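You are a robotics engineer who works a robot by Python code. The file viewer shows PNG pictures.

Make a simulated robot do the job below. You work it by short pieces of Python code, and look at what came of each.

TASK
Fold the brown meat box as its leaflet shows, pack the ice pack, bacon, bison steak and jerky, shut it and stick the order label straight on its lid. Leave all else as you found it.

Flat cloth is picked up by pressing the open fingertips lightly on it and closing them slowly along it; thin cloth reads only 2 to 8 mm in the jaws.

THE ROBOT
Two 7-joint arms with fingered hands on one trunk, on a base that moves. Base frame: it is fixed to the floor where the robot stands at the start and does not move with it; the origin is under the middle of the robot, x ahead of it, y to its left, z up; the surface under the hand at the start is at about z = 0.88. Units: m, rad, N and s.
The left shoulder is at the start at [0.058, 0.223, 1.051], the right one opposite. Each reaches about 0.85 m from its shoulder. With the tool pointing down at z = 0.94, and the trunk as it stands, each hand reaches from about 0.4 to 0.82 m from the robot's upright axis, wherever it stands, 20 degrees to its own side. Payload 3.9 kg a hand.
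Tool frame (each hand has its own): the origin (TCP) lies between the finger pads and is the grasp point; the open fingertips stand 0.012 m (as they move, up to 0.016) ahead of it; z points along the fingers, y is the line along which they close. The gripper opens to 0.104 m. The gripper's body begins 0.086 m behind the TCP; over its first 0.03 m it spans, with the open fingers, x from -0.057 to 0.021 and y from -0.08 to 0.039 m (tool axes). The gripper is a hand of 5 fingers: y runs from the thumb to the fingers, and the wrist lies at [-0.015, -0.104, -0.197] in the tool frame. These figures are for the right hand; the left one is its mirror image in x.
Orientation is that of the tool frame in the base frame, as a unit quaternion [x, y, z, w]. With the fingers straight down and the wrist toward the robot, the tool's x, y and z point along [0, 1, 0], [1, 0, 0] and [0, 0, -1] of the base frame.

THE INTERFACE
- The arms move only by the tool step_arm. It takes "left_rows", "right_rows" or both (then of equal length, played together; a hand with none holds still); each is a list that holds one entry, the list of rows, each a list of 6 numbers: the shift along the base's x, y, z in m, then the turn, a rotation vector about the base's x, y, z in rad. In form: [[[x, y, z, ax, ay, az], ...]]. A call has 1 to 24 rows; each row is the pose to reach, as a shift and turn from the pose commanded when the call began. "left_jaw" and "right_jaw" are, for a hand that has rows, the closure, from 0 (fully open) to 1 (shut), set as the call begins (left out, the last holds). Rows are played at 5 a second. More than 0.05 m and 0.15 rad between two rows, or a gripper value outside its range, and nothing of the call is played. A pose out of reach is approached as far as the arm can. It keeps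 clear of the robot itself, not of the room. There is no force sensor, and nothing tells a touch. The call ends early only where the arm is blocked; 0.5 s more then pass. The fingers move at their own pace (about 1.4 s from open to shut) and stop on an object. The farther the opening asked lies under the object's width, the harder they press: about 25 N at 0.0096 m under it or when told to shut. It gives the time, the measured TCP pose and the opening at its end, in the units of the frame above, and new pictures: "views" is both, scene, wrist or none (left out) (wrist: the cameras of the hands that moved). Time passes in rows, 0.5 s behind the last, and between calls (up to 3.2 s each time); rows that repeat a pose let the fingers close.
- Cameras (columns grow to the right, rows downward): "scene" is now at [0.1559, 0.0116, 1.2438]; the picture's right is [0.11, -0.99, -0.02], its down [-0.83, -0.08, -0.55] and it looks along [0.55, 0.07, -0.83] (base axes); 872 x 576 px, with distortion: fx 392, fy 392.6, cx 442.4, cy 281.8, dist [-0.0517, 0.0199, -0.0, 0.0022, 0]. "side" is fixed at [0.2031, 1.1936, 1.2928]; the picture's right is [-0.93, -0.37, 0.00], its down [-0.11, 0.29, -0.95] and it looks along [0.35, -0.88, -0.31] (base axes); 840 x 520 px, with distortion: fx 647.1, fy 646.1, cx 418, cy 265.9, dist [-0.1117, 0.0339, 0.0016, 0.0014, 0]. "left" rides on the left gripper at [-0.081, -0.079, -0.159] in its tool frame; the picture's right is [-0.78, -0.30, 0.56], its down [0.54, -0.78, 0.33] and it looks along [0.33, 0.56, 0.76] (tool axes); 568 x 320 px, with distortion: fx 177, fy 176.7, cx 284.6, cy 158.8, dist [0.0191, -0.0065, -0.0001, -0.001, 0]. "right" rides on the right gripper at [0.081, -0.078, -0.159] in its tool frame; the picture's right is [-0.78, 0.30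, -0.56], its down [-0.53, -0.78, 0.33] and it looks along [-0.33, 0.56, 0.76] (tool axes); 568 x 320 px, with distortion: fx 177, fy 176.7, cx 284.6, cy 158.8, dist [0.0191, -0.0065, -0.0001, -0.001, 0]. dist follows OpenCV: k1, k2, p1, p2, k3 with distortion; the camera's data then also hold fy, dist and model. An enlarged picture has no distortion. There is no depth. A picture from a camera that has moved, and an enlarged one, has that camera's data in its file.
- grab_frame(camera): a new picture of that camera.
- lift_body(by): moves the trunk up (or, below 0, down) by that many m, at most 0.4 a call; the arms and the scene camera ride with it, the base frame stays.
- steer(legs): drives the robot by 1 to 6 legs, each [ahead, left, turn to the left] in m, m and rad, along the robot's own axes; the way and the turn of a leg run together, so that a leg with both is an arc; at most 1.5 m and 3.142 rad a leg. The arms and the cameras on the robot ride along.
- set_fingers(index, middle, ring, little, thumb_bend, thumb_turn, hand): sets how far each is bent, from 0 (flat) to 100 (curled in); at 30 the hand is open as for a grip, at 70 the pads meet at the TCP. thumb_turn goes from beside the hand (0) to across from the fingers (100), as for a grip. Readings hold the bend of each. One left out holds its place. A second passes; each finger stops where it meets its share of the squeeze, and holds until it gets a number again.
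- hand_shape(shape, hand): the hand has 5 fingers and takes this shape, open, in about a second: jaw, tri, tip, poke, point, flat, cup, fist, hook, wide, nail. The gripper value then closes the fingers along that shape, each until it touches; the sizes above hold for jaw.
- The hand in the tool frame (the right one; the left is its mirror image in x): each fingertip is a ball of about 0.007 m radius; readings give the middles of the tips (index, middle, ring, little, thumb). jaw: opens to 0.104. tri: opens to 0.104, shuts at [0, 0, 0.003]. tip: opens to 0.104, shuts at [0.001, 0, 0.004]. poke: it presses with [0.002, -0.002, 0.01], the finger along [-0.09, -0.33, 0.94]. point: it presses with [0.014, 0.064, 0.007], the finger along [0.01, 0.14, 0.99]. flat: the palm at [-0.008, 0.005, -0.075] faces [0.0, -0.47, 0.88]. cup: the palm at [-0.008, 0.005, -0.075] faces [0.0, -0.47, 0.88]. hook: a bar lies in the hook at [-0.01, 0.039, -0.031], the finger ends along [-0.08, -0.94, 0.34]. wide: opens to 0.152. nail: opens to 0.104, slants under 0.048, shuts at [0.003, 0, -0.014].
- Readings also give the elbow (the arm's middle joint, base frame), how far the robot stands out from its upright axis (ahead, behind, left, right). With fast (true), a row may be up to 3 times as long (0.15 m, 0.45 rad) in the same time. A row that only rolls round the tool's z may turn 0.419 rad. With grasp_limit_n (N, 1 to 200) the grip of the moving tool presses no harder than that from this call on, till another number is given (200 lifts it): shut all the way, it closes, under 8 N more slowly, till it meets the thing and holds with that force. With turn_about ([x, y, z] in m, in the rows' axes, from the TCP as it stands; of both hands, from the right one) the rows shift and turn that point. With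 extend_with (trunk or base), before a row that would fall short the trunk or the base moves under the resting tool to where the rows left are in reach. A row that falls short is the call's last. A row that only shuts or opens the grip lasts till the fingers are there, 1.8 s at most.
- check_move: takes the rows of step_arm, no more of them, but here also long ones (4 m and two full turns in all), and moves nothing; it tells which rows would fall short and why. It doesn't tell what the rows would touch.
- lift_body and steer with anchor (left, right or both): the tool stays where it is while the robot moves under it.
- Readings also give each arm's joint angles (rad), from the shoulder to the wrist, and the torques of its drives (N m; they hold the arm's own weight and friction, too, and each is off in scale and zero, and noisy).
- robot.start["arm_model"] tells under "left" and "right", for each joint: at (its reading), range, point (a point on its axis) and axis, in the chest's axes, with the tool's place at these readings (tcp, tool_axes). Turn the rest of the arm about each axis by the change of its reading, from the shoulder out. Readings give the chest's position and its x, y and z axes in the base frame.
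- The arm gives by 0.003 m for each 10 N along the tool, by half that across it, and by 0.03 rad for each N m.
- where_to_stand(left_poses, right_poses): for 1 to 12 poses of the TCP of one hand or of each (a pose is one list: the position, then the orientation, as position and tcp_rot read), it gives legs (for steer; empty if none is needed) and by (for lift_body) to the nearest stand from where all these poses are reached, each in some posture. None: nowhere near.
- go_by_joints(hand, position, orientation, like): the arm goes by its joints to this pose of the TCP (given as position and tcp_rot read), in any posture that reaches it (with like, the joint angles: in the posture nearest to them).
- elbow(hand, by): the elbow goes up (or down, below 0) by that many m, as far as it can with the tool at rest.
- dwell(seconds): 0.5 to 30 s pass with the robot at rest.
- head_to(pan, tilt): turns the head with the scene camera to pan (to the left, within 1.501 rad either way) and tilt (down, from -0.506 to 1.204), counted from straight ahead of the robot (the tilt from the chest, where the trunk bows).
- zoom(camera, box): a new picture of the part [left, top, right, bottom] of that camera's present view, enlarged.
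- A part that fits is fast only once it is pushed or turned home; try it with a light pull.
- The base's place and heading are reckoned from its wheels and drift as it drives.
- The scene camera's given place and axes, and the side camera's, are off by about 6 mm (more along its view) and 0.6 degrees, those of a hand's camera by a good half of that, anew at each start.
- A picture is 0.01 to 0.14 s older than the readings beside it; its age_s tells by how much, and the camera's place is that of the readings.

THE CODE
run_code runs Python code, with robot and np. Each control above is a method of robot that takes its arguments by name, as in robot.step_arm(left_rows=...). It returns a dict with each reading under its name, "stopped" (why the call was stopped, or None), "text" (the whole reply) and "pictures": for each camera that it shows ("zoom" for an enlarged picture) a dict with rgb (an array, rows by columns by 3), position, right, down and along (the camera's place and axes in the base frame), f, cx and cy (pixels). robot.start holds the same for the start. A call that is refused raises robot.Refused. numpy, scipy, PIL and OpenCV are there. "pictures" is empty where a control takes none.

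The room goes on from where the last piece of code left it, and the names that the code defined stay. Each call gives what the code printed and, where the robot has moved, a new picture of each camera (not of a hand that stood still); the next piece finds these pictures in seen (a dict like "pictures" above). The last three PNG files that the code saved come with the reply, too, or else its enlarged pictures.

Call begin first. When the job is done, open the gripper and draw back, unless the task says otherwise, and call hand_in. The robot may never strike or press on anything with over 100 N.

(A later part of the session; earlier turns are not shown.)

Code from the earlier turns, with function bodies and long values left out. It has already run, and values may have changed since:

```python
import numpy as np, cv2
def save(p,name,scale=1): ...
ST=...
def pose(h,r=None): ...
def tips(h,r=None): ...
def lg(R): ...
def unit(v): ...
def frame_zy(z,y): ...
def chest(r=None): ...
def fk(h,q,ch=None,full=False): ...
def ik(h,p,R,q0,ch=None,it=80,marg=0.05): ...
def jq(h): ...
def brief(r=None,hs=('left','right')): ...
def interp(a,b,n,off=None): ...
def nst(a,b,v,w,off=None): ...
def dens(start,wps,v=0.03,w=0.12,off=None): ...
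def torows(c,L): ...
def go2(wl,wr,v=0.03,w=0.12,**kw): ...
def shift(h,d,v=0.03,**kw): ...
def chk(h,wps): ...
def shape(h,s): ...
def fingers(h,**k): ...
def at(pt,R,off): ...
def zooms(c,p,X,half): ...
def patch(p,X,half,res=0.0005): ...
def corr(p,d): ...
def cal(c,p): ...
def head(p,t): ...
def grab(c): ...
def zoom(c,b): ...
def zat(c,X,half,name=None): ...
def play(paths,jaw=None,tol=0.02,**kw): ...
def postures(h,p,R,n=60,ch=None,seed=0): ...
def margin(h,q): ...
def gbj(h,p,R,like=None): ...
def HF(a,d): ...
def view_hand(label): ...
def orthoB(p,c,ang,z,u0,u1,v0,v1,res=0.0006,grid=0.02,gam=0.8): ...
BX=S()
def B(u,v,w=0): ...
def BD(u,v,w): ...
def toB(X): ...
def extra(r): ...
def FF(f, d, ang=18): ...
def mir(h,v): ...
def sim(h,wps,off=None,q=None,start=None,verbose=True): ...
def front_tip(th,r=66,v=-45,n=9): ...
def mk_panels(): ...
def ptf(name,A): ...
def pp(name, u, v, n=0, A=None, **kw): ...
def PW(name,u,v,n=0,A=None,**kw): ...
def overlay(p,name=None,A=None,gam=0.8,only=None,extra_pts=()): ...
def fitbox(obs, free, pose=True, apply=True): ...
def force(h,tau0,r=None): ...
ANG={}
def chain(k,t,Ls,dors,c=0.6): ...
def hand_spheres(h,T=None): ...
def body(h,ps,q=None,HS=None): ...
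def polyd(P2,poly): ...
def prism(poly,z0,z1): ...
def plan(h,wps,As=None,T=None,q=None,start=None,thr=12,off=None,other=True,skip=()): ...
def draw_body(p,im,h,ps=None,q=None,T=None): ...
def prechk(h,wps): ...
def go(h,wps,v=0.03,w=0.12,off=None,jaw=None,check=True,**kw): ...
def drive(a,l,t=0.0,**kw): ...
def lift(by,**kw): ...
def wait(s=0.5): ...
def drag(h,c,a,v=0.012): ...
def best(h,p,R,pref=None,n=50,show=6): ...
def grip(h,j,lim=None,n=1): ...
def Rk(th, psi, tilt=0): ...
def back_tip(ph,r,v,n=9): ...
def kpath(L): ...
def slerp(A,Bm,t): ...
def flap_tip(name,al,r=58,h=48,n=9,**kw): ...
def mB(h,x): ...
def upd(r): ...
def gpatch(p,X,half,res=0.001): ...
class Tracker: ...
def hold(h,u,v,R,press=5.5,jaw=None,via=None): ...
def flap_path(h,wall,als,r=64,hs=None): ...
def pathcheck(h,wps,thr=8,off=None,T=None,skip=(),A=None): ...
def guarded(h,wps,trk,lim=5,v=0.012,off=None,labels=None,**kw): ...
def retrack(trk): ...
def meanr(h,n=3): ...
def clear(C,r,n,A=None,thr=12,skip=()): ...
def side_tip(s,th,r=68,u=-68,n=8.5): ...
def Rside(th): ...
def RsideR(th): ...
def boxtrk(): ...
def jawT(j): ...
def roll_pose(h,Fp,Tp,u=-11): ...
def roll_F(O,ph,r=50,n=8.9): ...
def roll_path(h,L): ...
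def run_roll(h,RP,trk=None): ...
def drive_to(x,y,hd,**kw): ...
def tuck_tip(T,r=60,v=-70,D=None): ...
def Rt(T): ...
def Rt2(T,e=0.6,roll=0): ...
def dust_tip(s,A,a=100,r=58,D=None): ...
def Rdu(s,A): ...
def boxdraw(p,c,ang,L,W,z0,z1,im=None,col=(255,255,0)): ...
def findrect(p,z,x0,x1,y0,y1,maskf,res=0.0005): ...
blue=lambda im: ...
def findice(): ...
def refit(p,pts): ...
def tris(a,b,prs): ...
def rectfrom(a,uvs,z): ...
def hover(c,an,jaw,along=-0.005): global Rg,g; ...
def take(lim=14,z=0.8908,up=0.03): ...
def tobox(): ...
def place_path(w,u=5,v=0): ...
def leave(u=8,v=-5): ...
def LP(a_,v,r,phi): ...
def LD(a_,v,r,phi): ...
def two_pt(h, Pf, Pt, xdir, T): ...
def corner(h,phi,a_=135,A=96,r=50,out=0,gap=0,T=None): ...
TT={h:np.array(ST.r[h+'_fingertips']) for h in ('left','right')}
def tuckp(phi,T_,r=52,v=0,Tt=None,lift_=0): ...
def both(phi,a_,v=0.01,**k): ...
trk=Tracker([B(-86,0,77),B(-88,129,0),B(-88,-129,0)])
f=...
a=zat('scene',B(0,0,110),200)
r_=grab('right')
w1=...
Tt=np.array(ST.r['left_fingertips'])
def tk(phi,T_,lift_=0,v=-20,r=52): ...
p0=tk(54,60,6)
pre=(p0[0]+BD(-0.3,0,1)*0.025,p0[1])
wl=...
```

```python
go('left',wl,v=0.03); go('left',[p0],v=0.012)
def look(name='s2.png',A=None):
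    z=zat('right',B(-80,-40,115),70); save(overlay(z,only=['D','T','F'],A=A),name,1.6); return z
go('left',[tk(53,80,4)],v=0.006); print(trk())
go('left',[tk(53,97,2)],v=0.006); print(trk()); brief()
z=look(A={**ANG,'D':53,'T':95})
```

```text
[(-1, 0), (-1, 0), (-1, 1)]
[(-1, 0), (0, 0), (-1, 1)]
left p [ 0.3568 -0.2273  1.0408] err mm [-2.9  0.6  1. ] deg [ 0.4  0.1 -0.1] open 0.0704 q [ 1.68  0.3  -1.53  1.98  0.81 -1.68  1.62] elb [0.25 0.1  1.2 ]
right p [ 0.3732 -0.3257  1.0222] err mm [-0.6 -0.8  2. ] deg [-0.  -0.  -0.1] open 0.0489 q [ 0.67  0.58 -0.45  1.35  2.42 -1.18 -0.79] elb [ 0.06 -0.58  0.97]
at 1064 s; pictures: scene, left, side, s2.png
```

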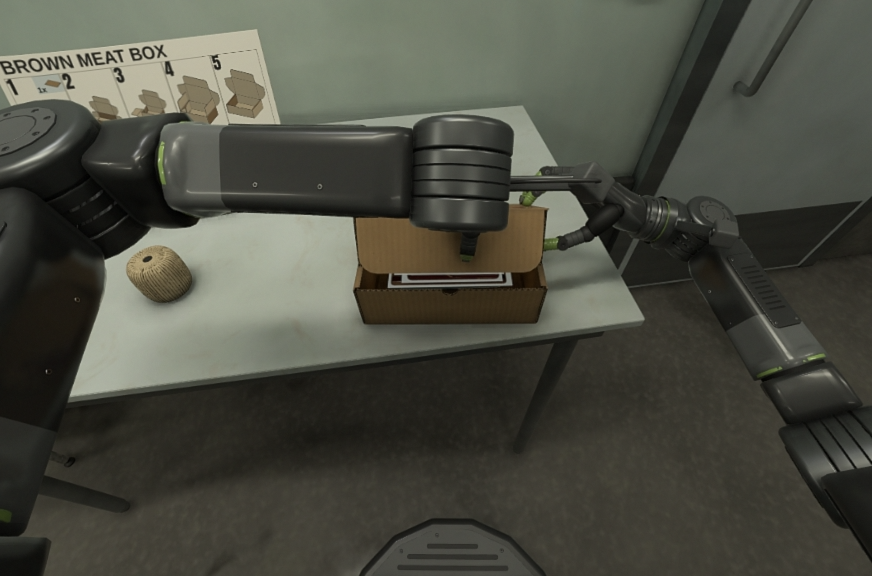

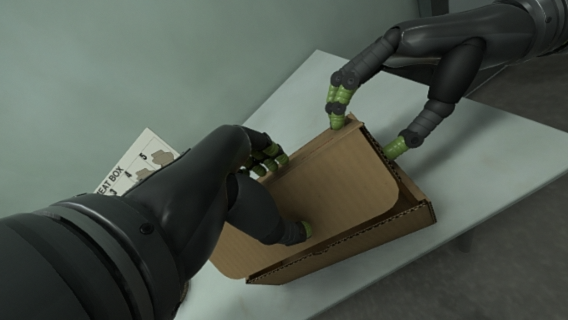

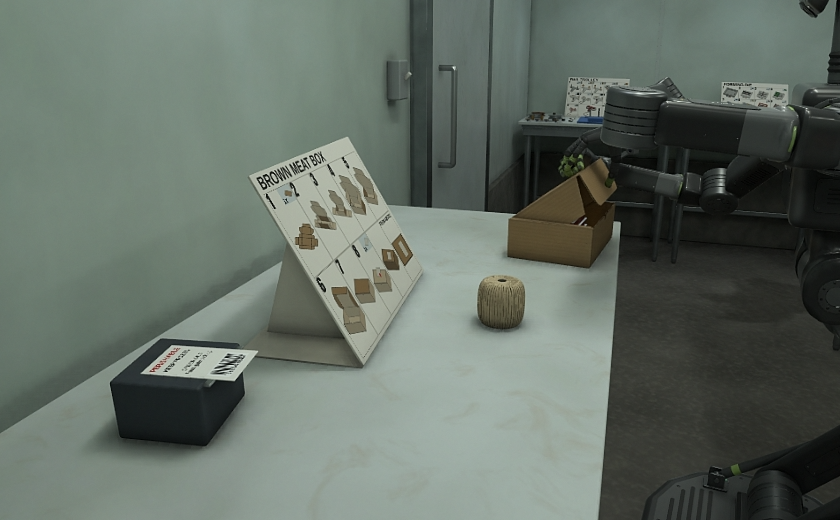

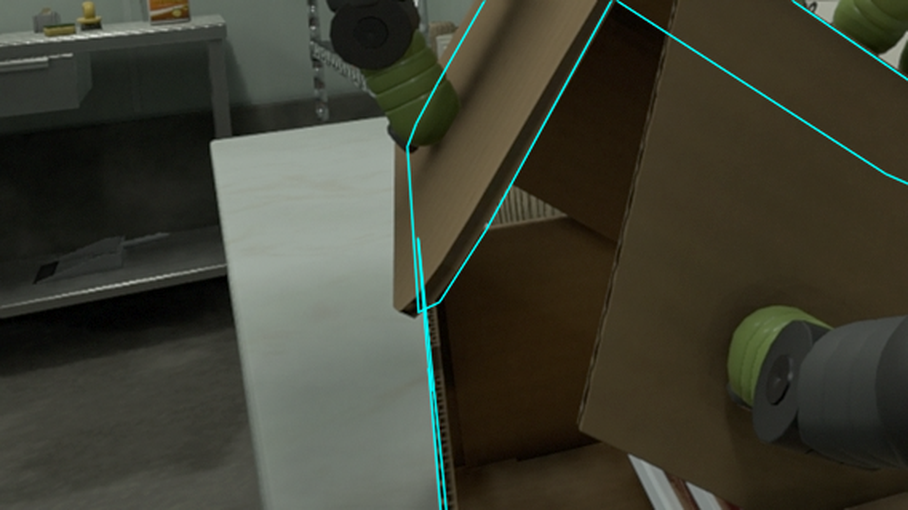

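```python
def both2(phi,T_,lift_=0,phr=None):
    wl=[tk(phi,T_,lift_)]; wr=[corner('right',phi if phr is None else phr,119,A=97,T=TT['right'],r=48,out=5)]
    prechk('left',wl); prechk('right',wr); go2(wl,wr,v=0.005,w=0.05)
both2(59,107,0); print(trk()); brief()
z=look(A={**ANG,'D':59,'T':104})
b=zat('side',B(-60,0,100),60,'s1.png')
```

```text
[(2, -1), (1, -1), (4, -1)]
left p [ 0.3586 -0.2277  1.0208] err mm [-2.4  0.3  0.9] deg [ 0.2  0.2 -0.2] open 0.0705 q [ 1.64  0.3  -1.58  2.01  0.69 -1.68  1.67] elb [0.26 0.1  1.19]
right p [ 0.3677 -0.3244  1.013 ] err mm [-1.6  0.1  2.2] deg [ 0.1  0.3 -0.1] open 0.0491 q [ 0.64  0.56 -0.43  1.34  2.41 -1.21 -0.89] elb [ 0.05 -0.58  0.96]
at 1066 s; pictures: scene, right, left, side, s2.png, s1.png
```

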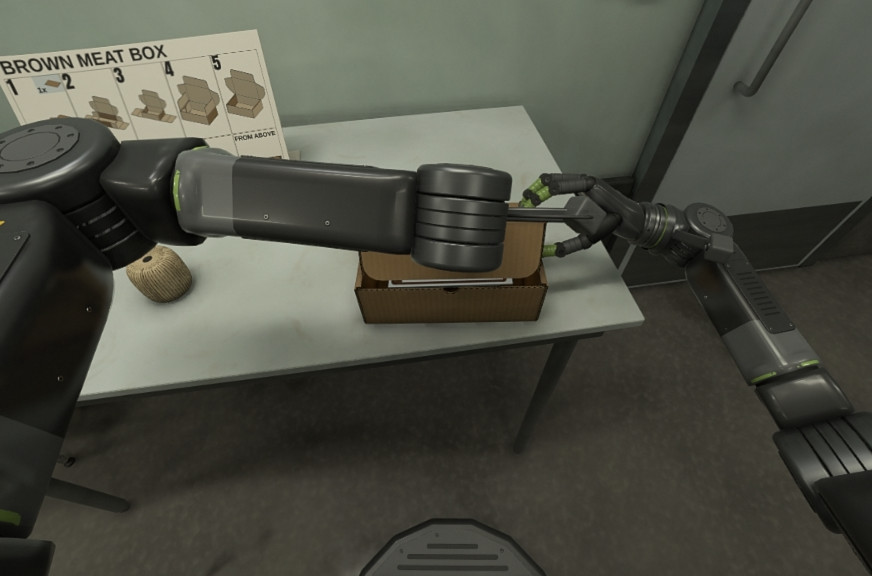

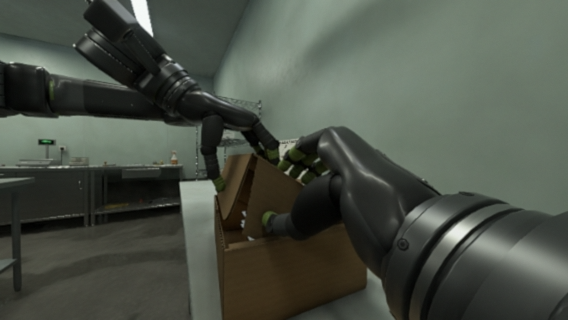

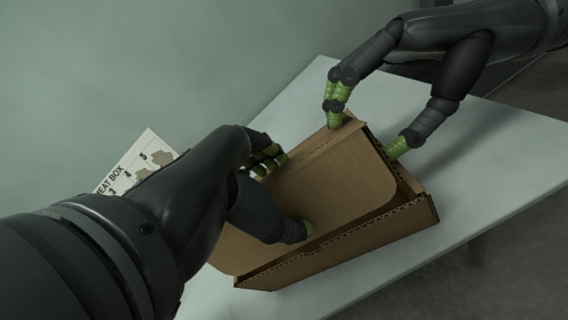

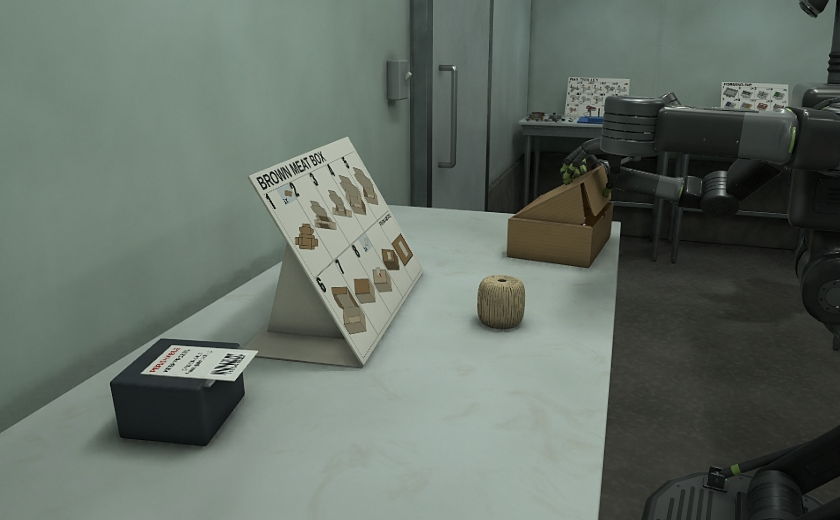

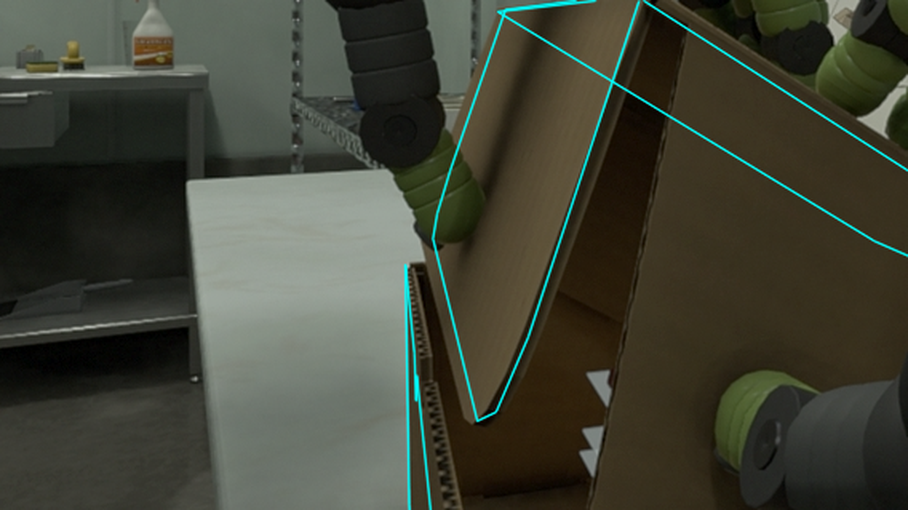

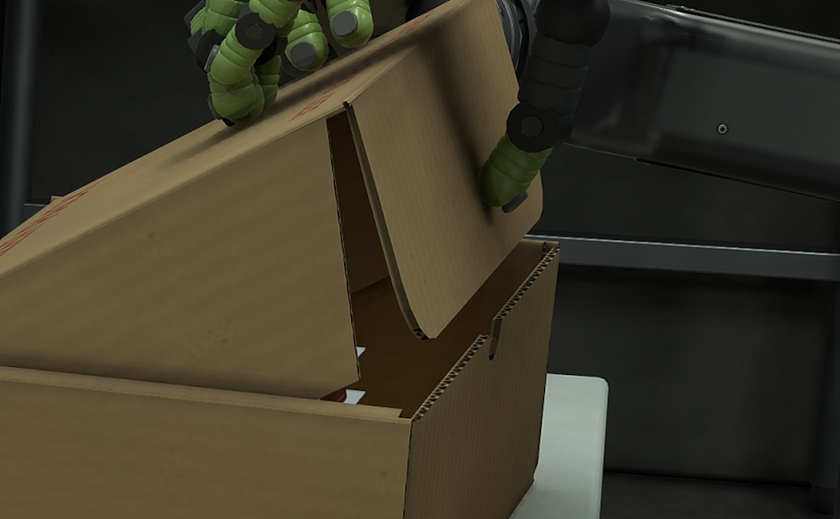

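```python
BX.c=BX.c+BD(1,0,0)*0.002
both2(63,107,0,phr=62); print(trk())
z=look('s0.png',A={**ANG,'D':63,'T':104})
b=zat('side',B(-60,0,100),60,'s1.png')
```

```text
[None, (1, -1), (4, -2)]
at 1067 s; pictures: scene, right, left, side, s0.png, s1.png
```

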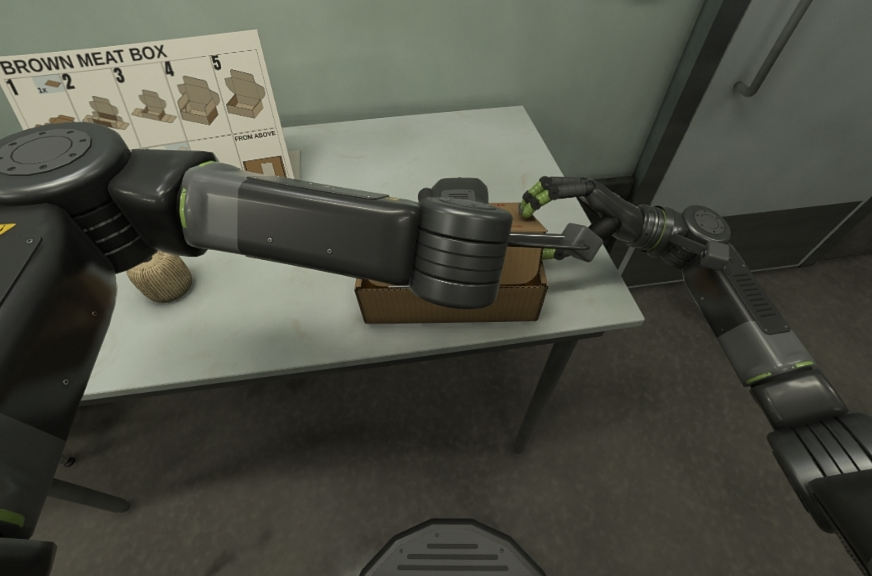

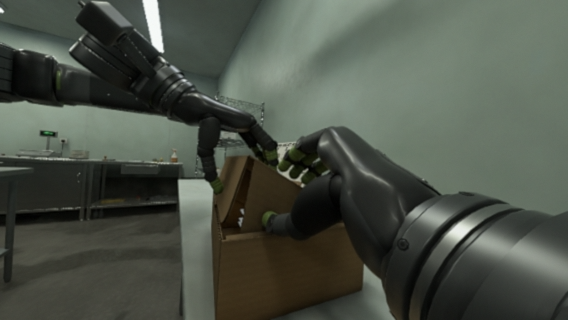

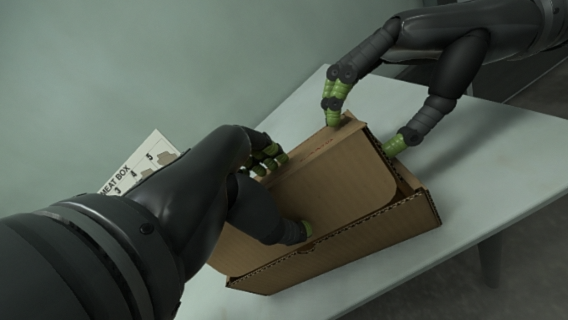

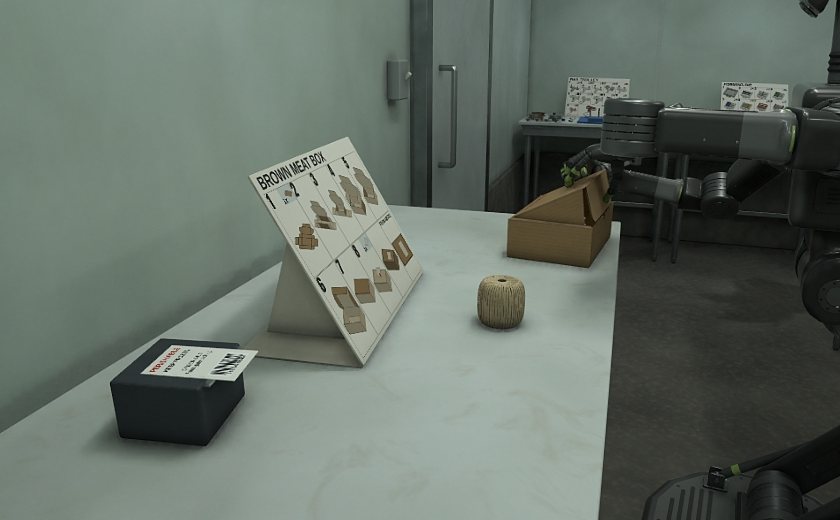

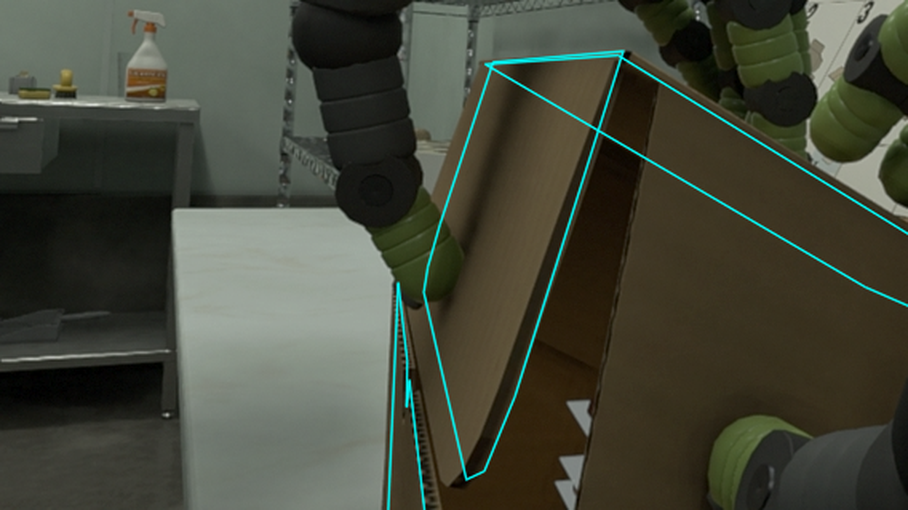

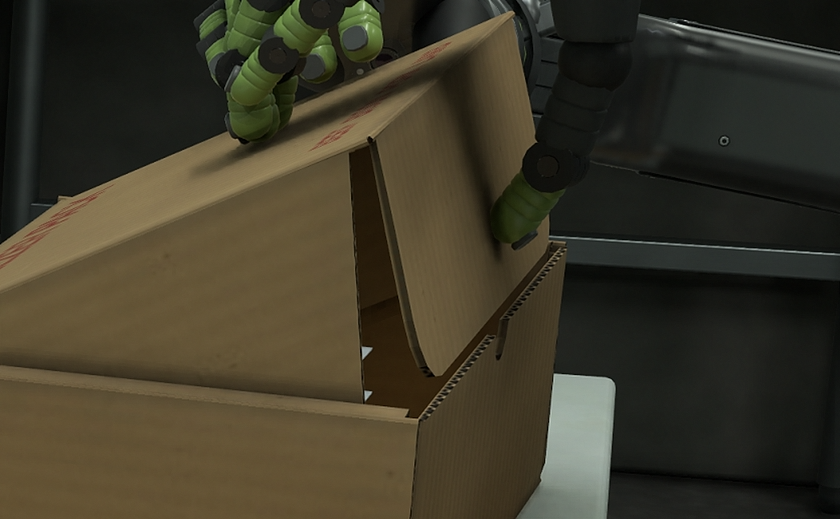

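```python
go('left',[tk(66,107.5,-1),tk(68.5,107,-1)],v=0.004); print(trk()); brief(hs=['left'])
z=look('s0.png',A={**ANG,'D':68,'T':104})
b=zat('side',B(-60,0,100),60,'s1.png')
```

```text
[None, (1, -1), (4, -1)]
left p [ 0.3528 -0.228   1.003 ] err mm [-3.  -0.4  5.3] deg [-0.2 -0.2  0.1] open 0.0703 q [ 1.61  0.28 -1.7   2.09  0.47 -1.73  1.8 ] elb [0.25 0.09 1.18]
at 1068 s; pictures: scene, left, side, s0.png, s1.png
```

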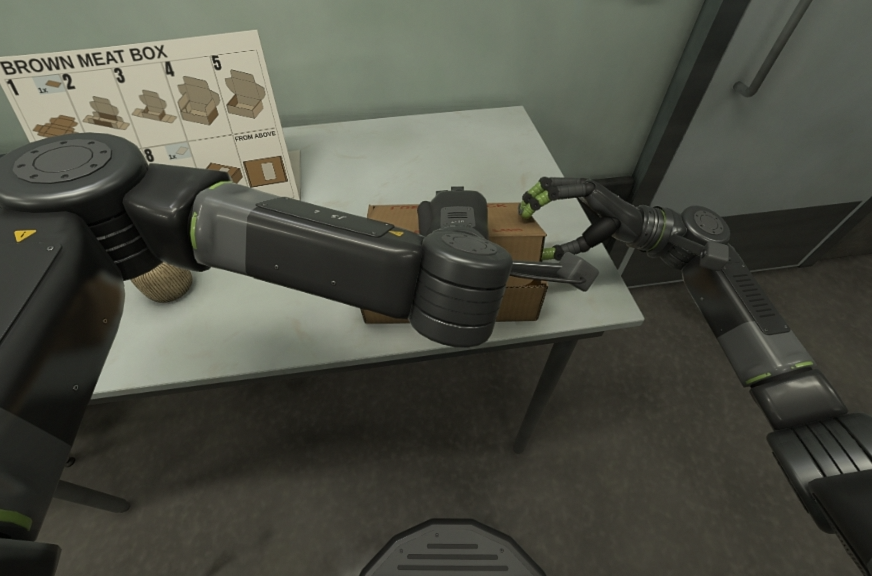

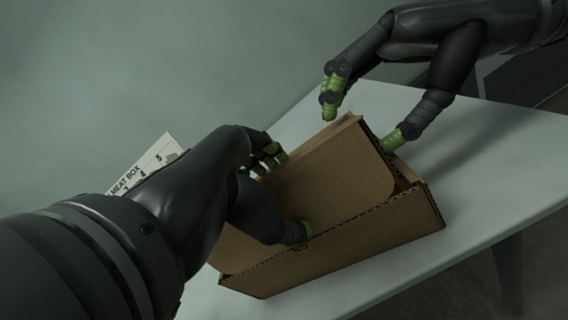

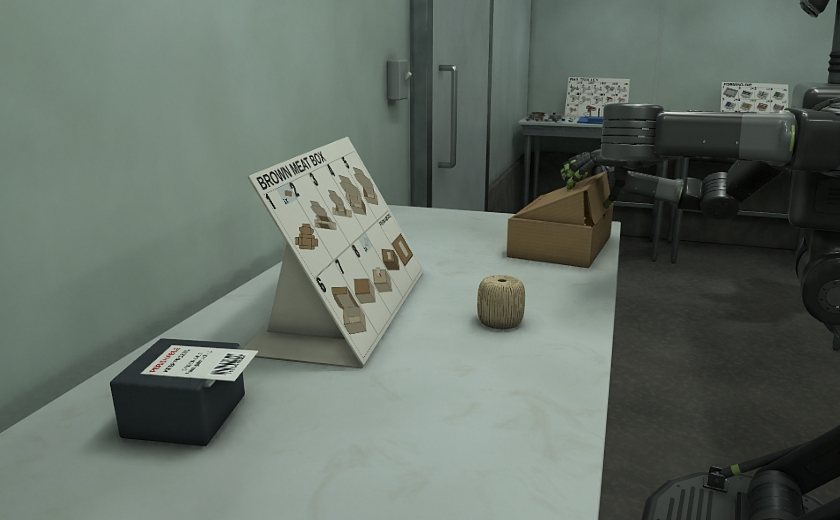

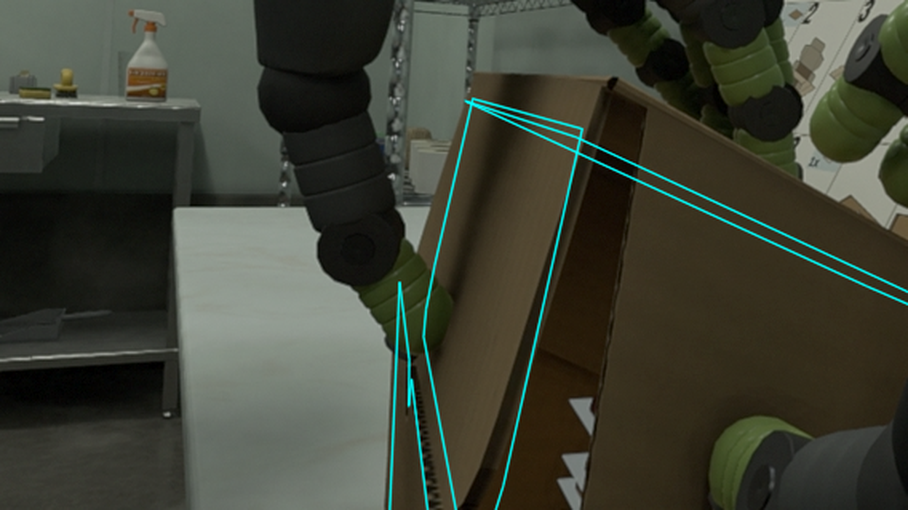

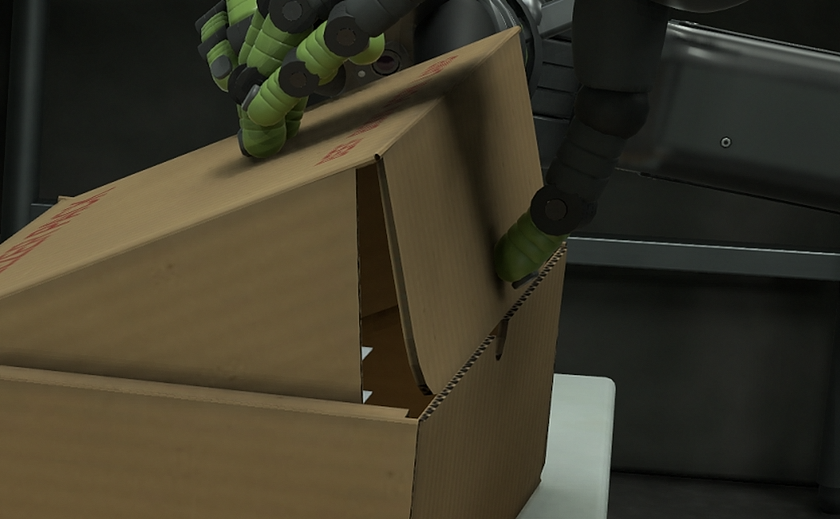

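```python
z=zat('right',B(-84,-85,85),30); save(overlay(z,only=['x'],gam=0.55),'s0.png',1.6)
b=zat('side',B(-84,70,85),25); save(overlay(b,only=['x'],gam=0.7),'s1.png')
l=zat('left',B(-84,-70,85),60); save(overlay(l,only=['x'],gam=0.6),'s2.png',1.6)
```

```text
at 1068 s; pictures: s0.png, s1.png, s2.png
```

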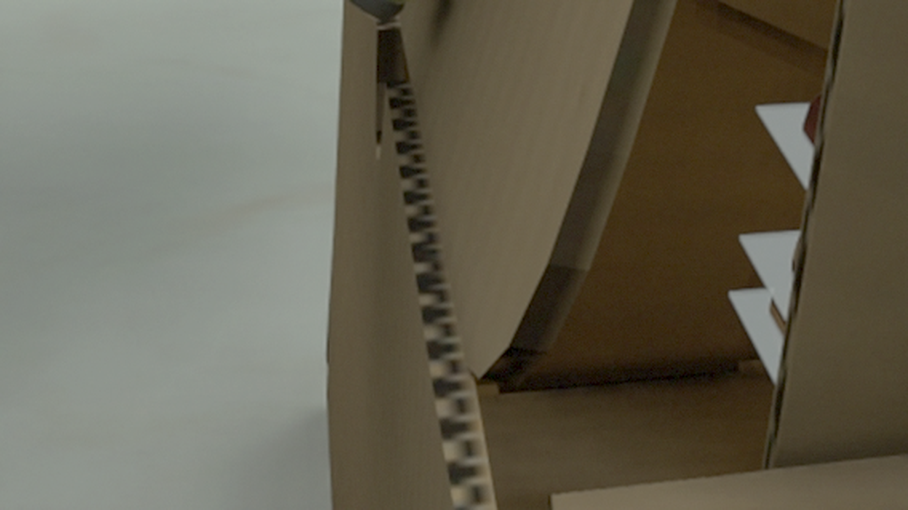

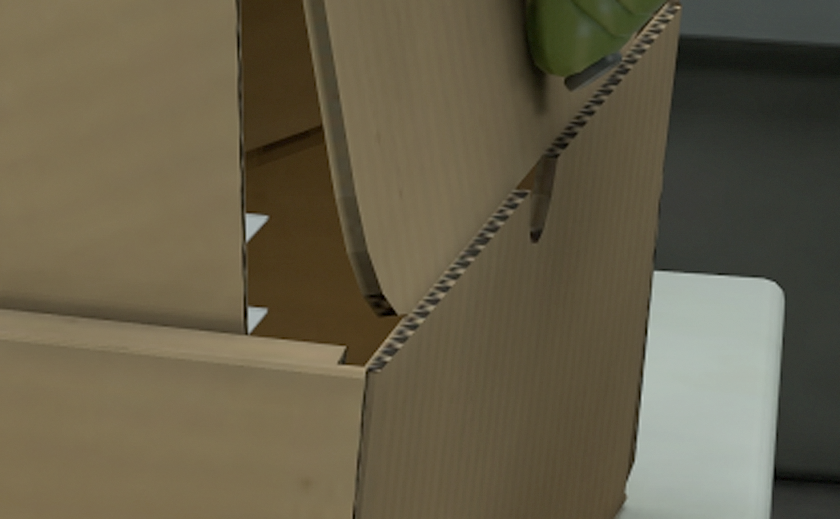

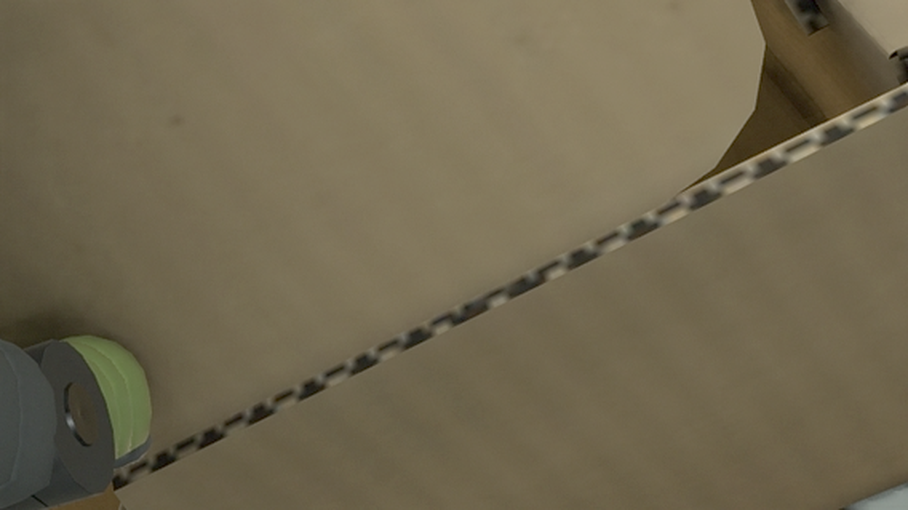

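```python
w_=tk(71.5,106,-1,r=45); print(np.round(toB(w_[0]+Tt@w_[1].T),0)[[1,4]],np.round(toB(tips('left')),0)[[1,4]])
go('left',[w_],v=0.003,w=0.04); print(trk()); brief(hs=['left'])
b=zat('side',B(-60,0,100),60,'s1.png')
```

```text
[[ -3. -10. 122.]
 [-84. -20.  93.]] [[ -7. -10. 135.]
 [-87. -22. 101.]]
[None, (1, -1), (4, -1)]
left p [ 0.3538 -0.2278  1.0014] err mm [-2.  -0.2  7.6] deg [-0.1 -1.4  0.4] open 0.0719 q [ 1.6   0.28 -1.68  2.07  0.51 -1.72  1.78] elb [0.25 0.1  1.17]
at 1069 s; pictures: scene, side, s1.png
```

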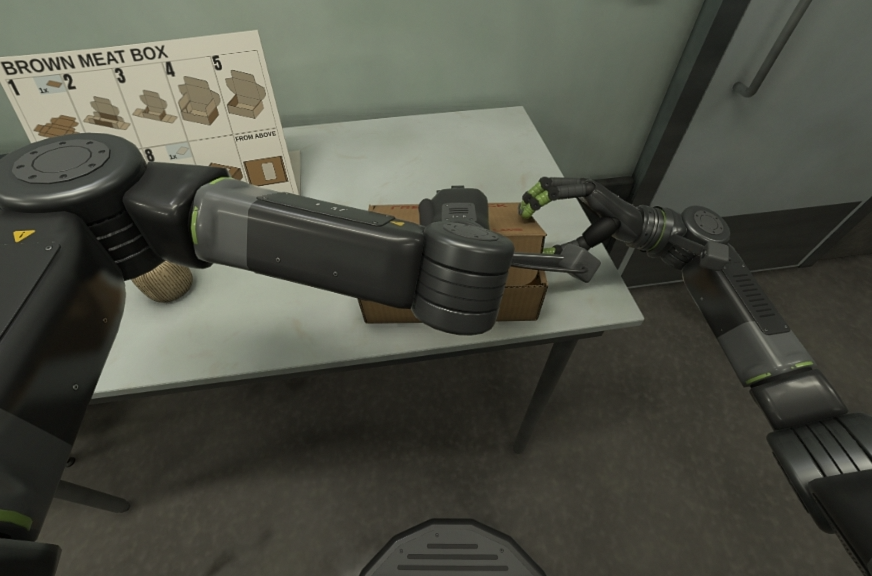

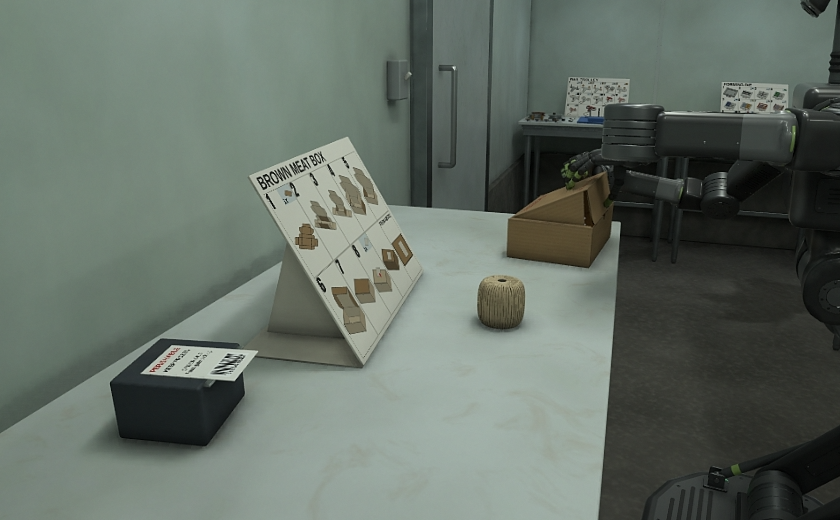

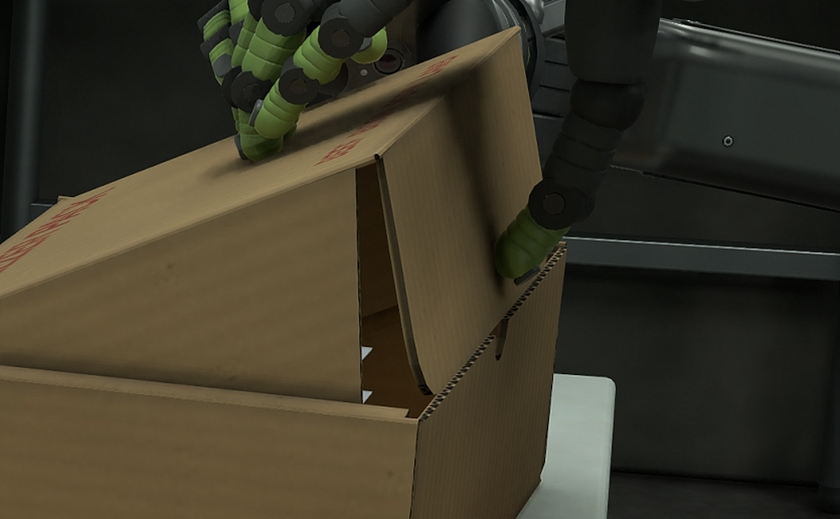

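```python
go('left',[tk(68,107,-1),tk(63.5,107.5,0)],v=0.004,w=0.05)
go('left',[tk(63.5,111,0)],v=0.002); print(trk()); brief(hs=['left'])
z=zat('right',B(-84,-85,85),30); save(overlay(z,only=['x'],gam=0.55),'s0.png',1.6)
b=zat('side',B(-60,0,100),60,'s1.png')
```

```text
[None, (1, -1), (4, -1)]
left p [ 0.3592 -0.2276  1.0112] err mm [-3.4  0.5  2.9] deg [ 0.  -0.2  0.1] open 0.0709 q [ 1.63  0.29 -1.65  2.04  0.59 -1.69  1.74] elb [0.25 0.09 1.18]
at 1071 s; pictures: scene, left, side, s0.png, s1.png
```

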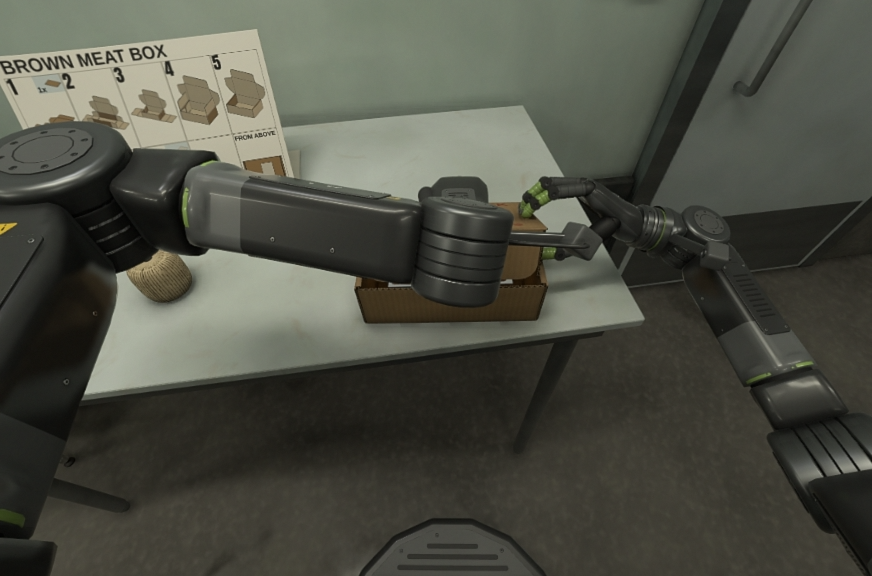

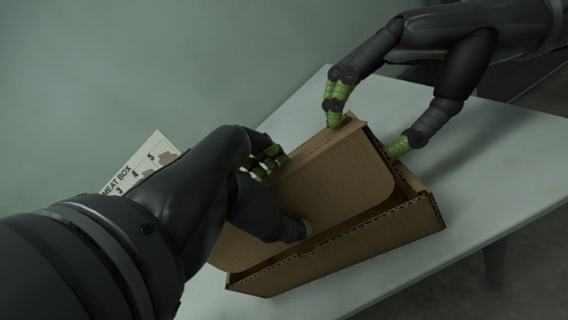

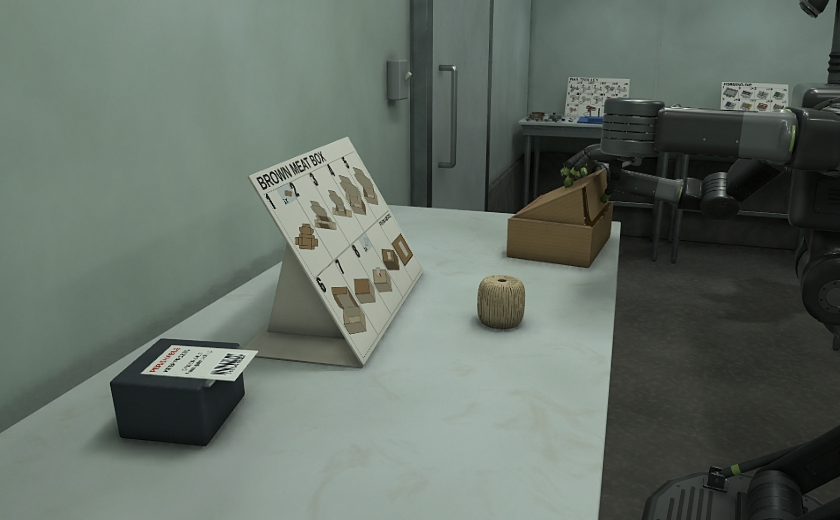

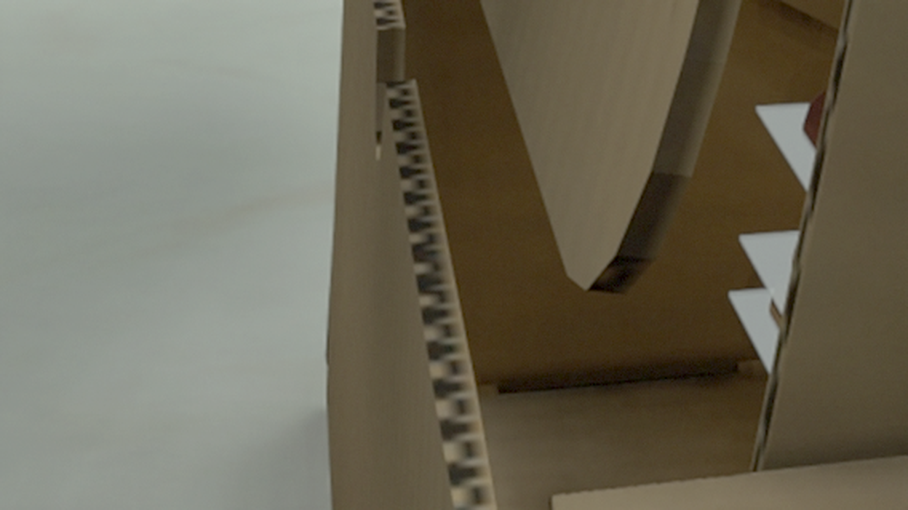

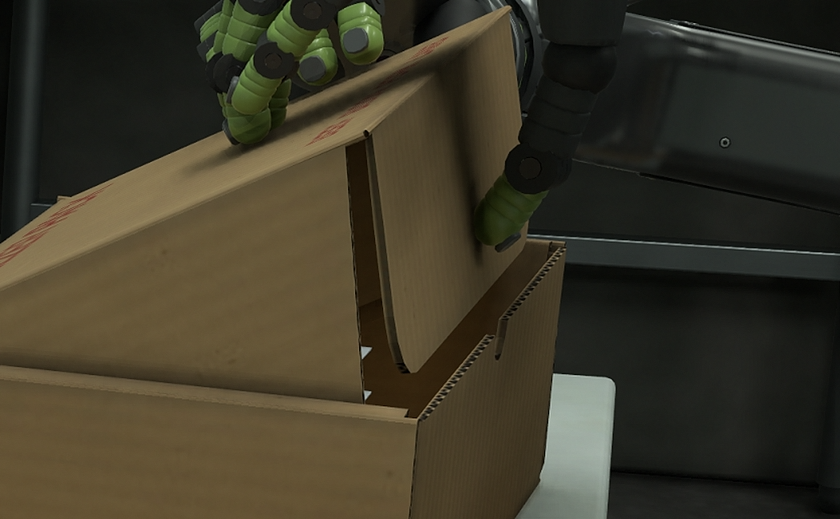

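```python
go('left',[tk(68,110.5,-1,r=50),tk(71,109,-1,r=46)],v=0.003,w=0.04); print(trk()); brief(hs=['left'])
z=look('s0.png',A={**ANG,'D':69,'T':106})
b=zat('side',B(-60,0,100),60,'s1.png')
```

```text
[None, (1, -1), (4, -1)]
left p [ 0.3553 -0.2283  0.9961] err mm [-2.9 -0.5  2.3] deg [-0.  -0.6  0.2] open 0.0692 q [ 1.6   0.28 -1.69  2.06  0.51 -1.71  1.78] elb [0.26 0.09 1.18]
at 1073 s; pictures: scene, left, side, s0.png, s1.png
```

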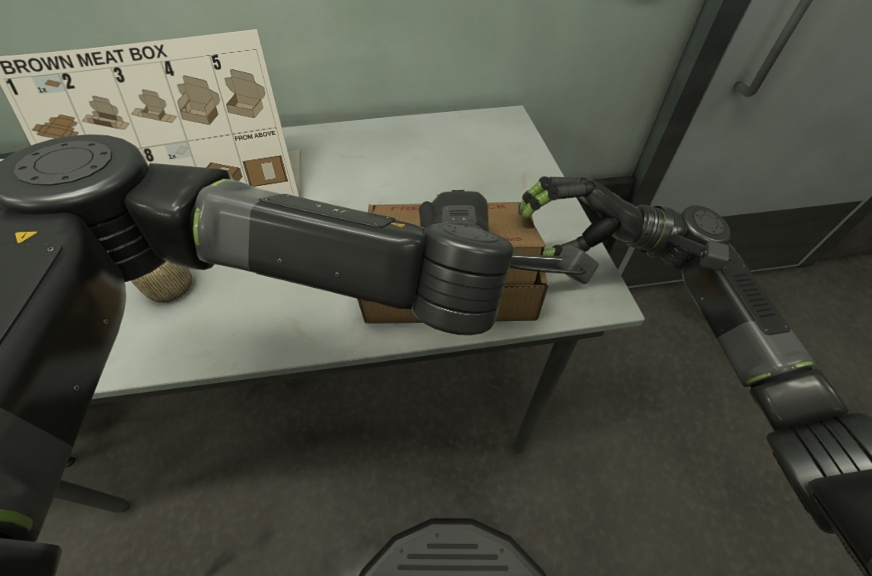

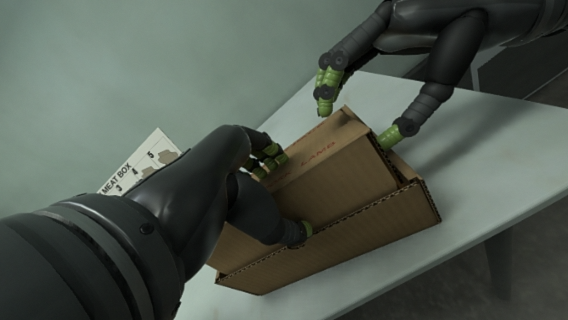

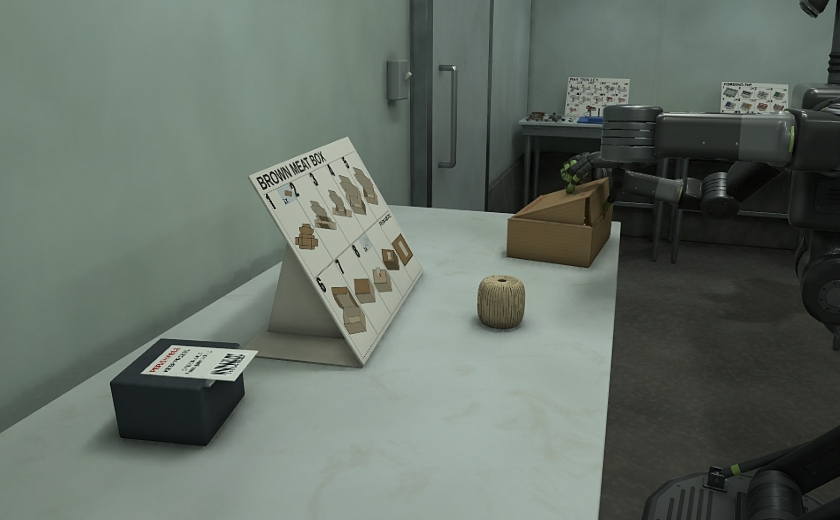

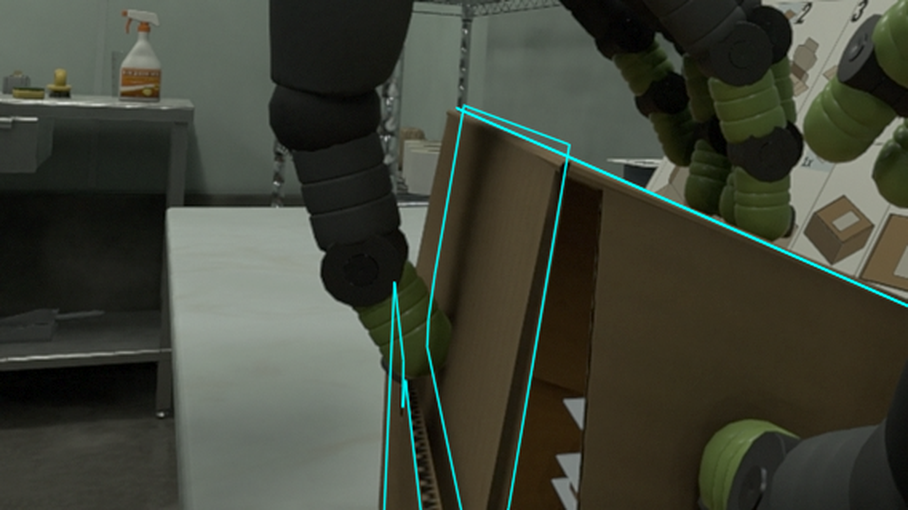

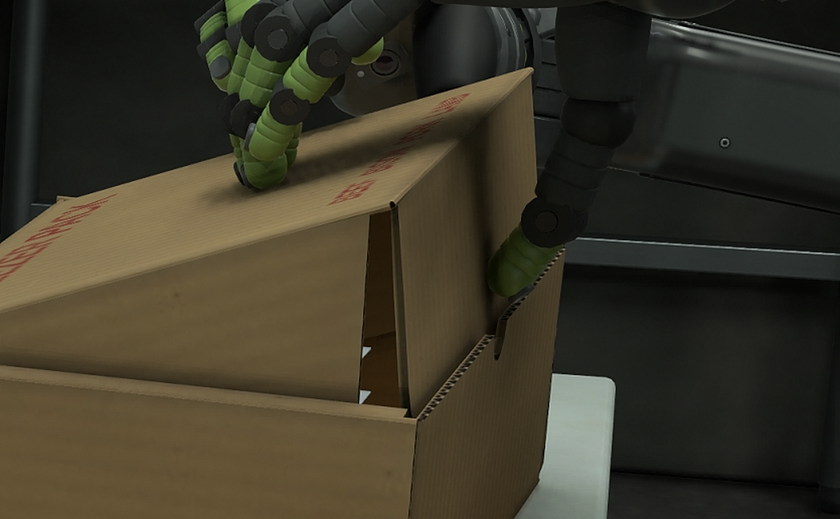

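```python
c=ST.cmd['right']
go('right',[(c[0]+BD(0,-1,0.25)*0.02,c[1]),(c[0]+BD(0,-1,0.25)*0.05,c[1])],v=0.01)
Rl=ST.cmd['left'][1]; fo=(Tt[0]+Tt[1])/2
print(np.round(toB(ST.cmd['left'][0]+Rl@fo)))
def fp(phi,a_,v=-12,n=-10.2): return at(LP(a_,v,n,phi),Rl,fo)
wl=[fp(71.5,120),fp(72,142),fp(78,142),fp(84,142)]
plan('left',wl+[fp(91,142)],As=[{'D':71.5,'T':103},{'D':72,'T':103},{'D':78,'T':99},{'D':84,'T':95},{'D':91,'T':90}],thr=8)
prechk('left',wl+[fp(92,142)])
for w_ in wl:
    go('left',[w_],v=0.006); print(trk(),np.round(toB(pose('left')[0])-toB(ST.cmd['left'][0]),1))
b=zat('side',B(-30,0,80),70,'s1.png')
```

```text
[ -2. -18. 122.]
0 [ 1.6  0.3 -1.7  2.1  0.5 -1.7  1.8] m0.26  D:ringT 1,idxT 1,midT 2 
1 [ 1.6  0.3 -1.7  2.2  0.5 -1.8  1.8] m0.19  D:ringT 1,idxT 1,midT 2 
2 [ 1.6  0.3 -1.7  2.2  0.5 -1.8  1.9] m0.18  D:idxT 1,midT 1,ringT 1 
3 [ 1.6  0.3 -1.7  2.2  0.5 -1.8  1.9] m0.18  D:idxT 1,midT 1,ringT 2 
4 [ 1.5  0.3 -1.8  2.2  0.4 -1.8  1.9] m0.19  D:idxT 1,midT 1,ringT 3 
[None, (-2, -1), (4, -1)] [-2.8 -2.7  3.3]
[None, None, (4, -1)] [-3.4 -0.6  2.8]
[None, None, None] [-1.7 -1.1  1.6]
[None, None, (19, -9)] [-1.4 -0.3  1.6]
at 1080 s; pictures: scene, right, left, side, s1.png
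```

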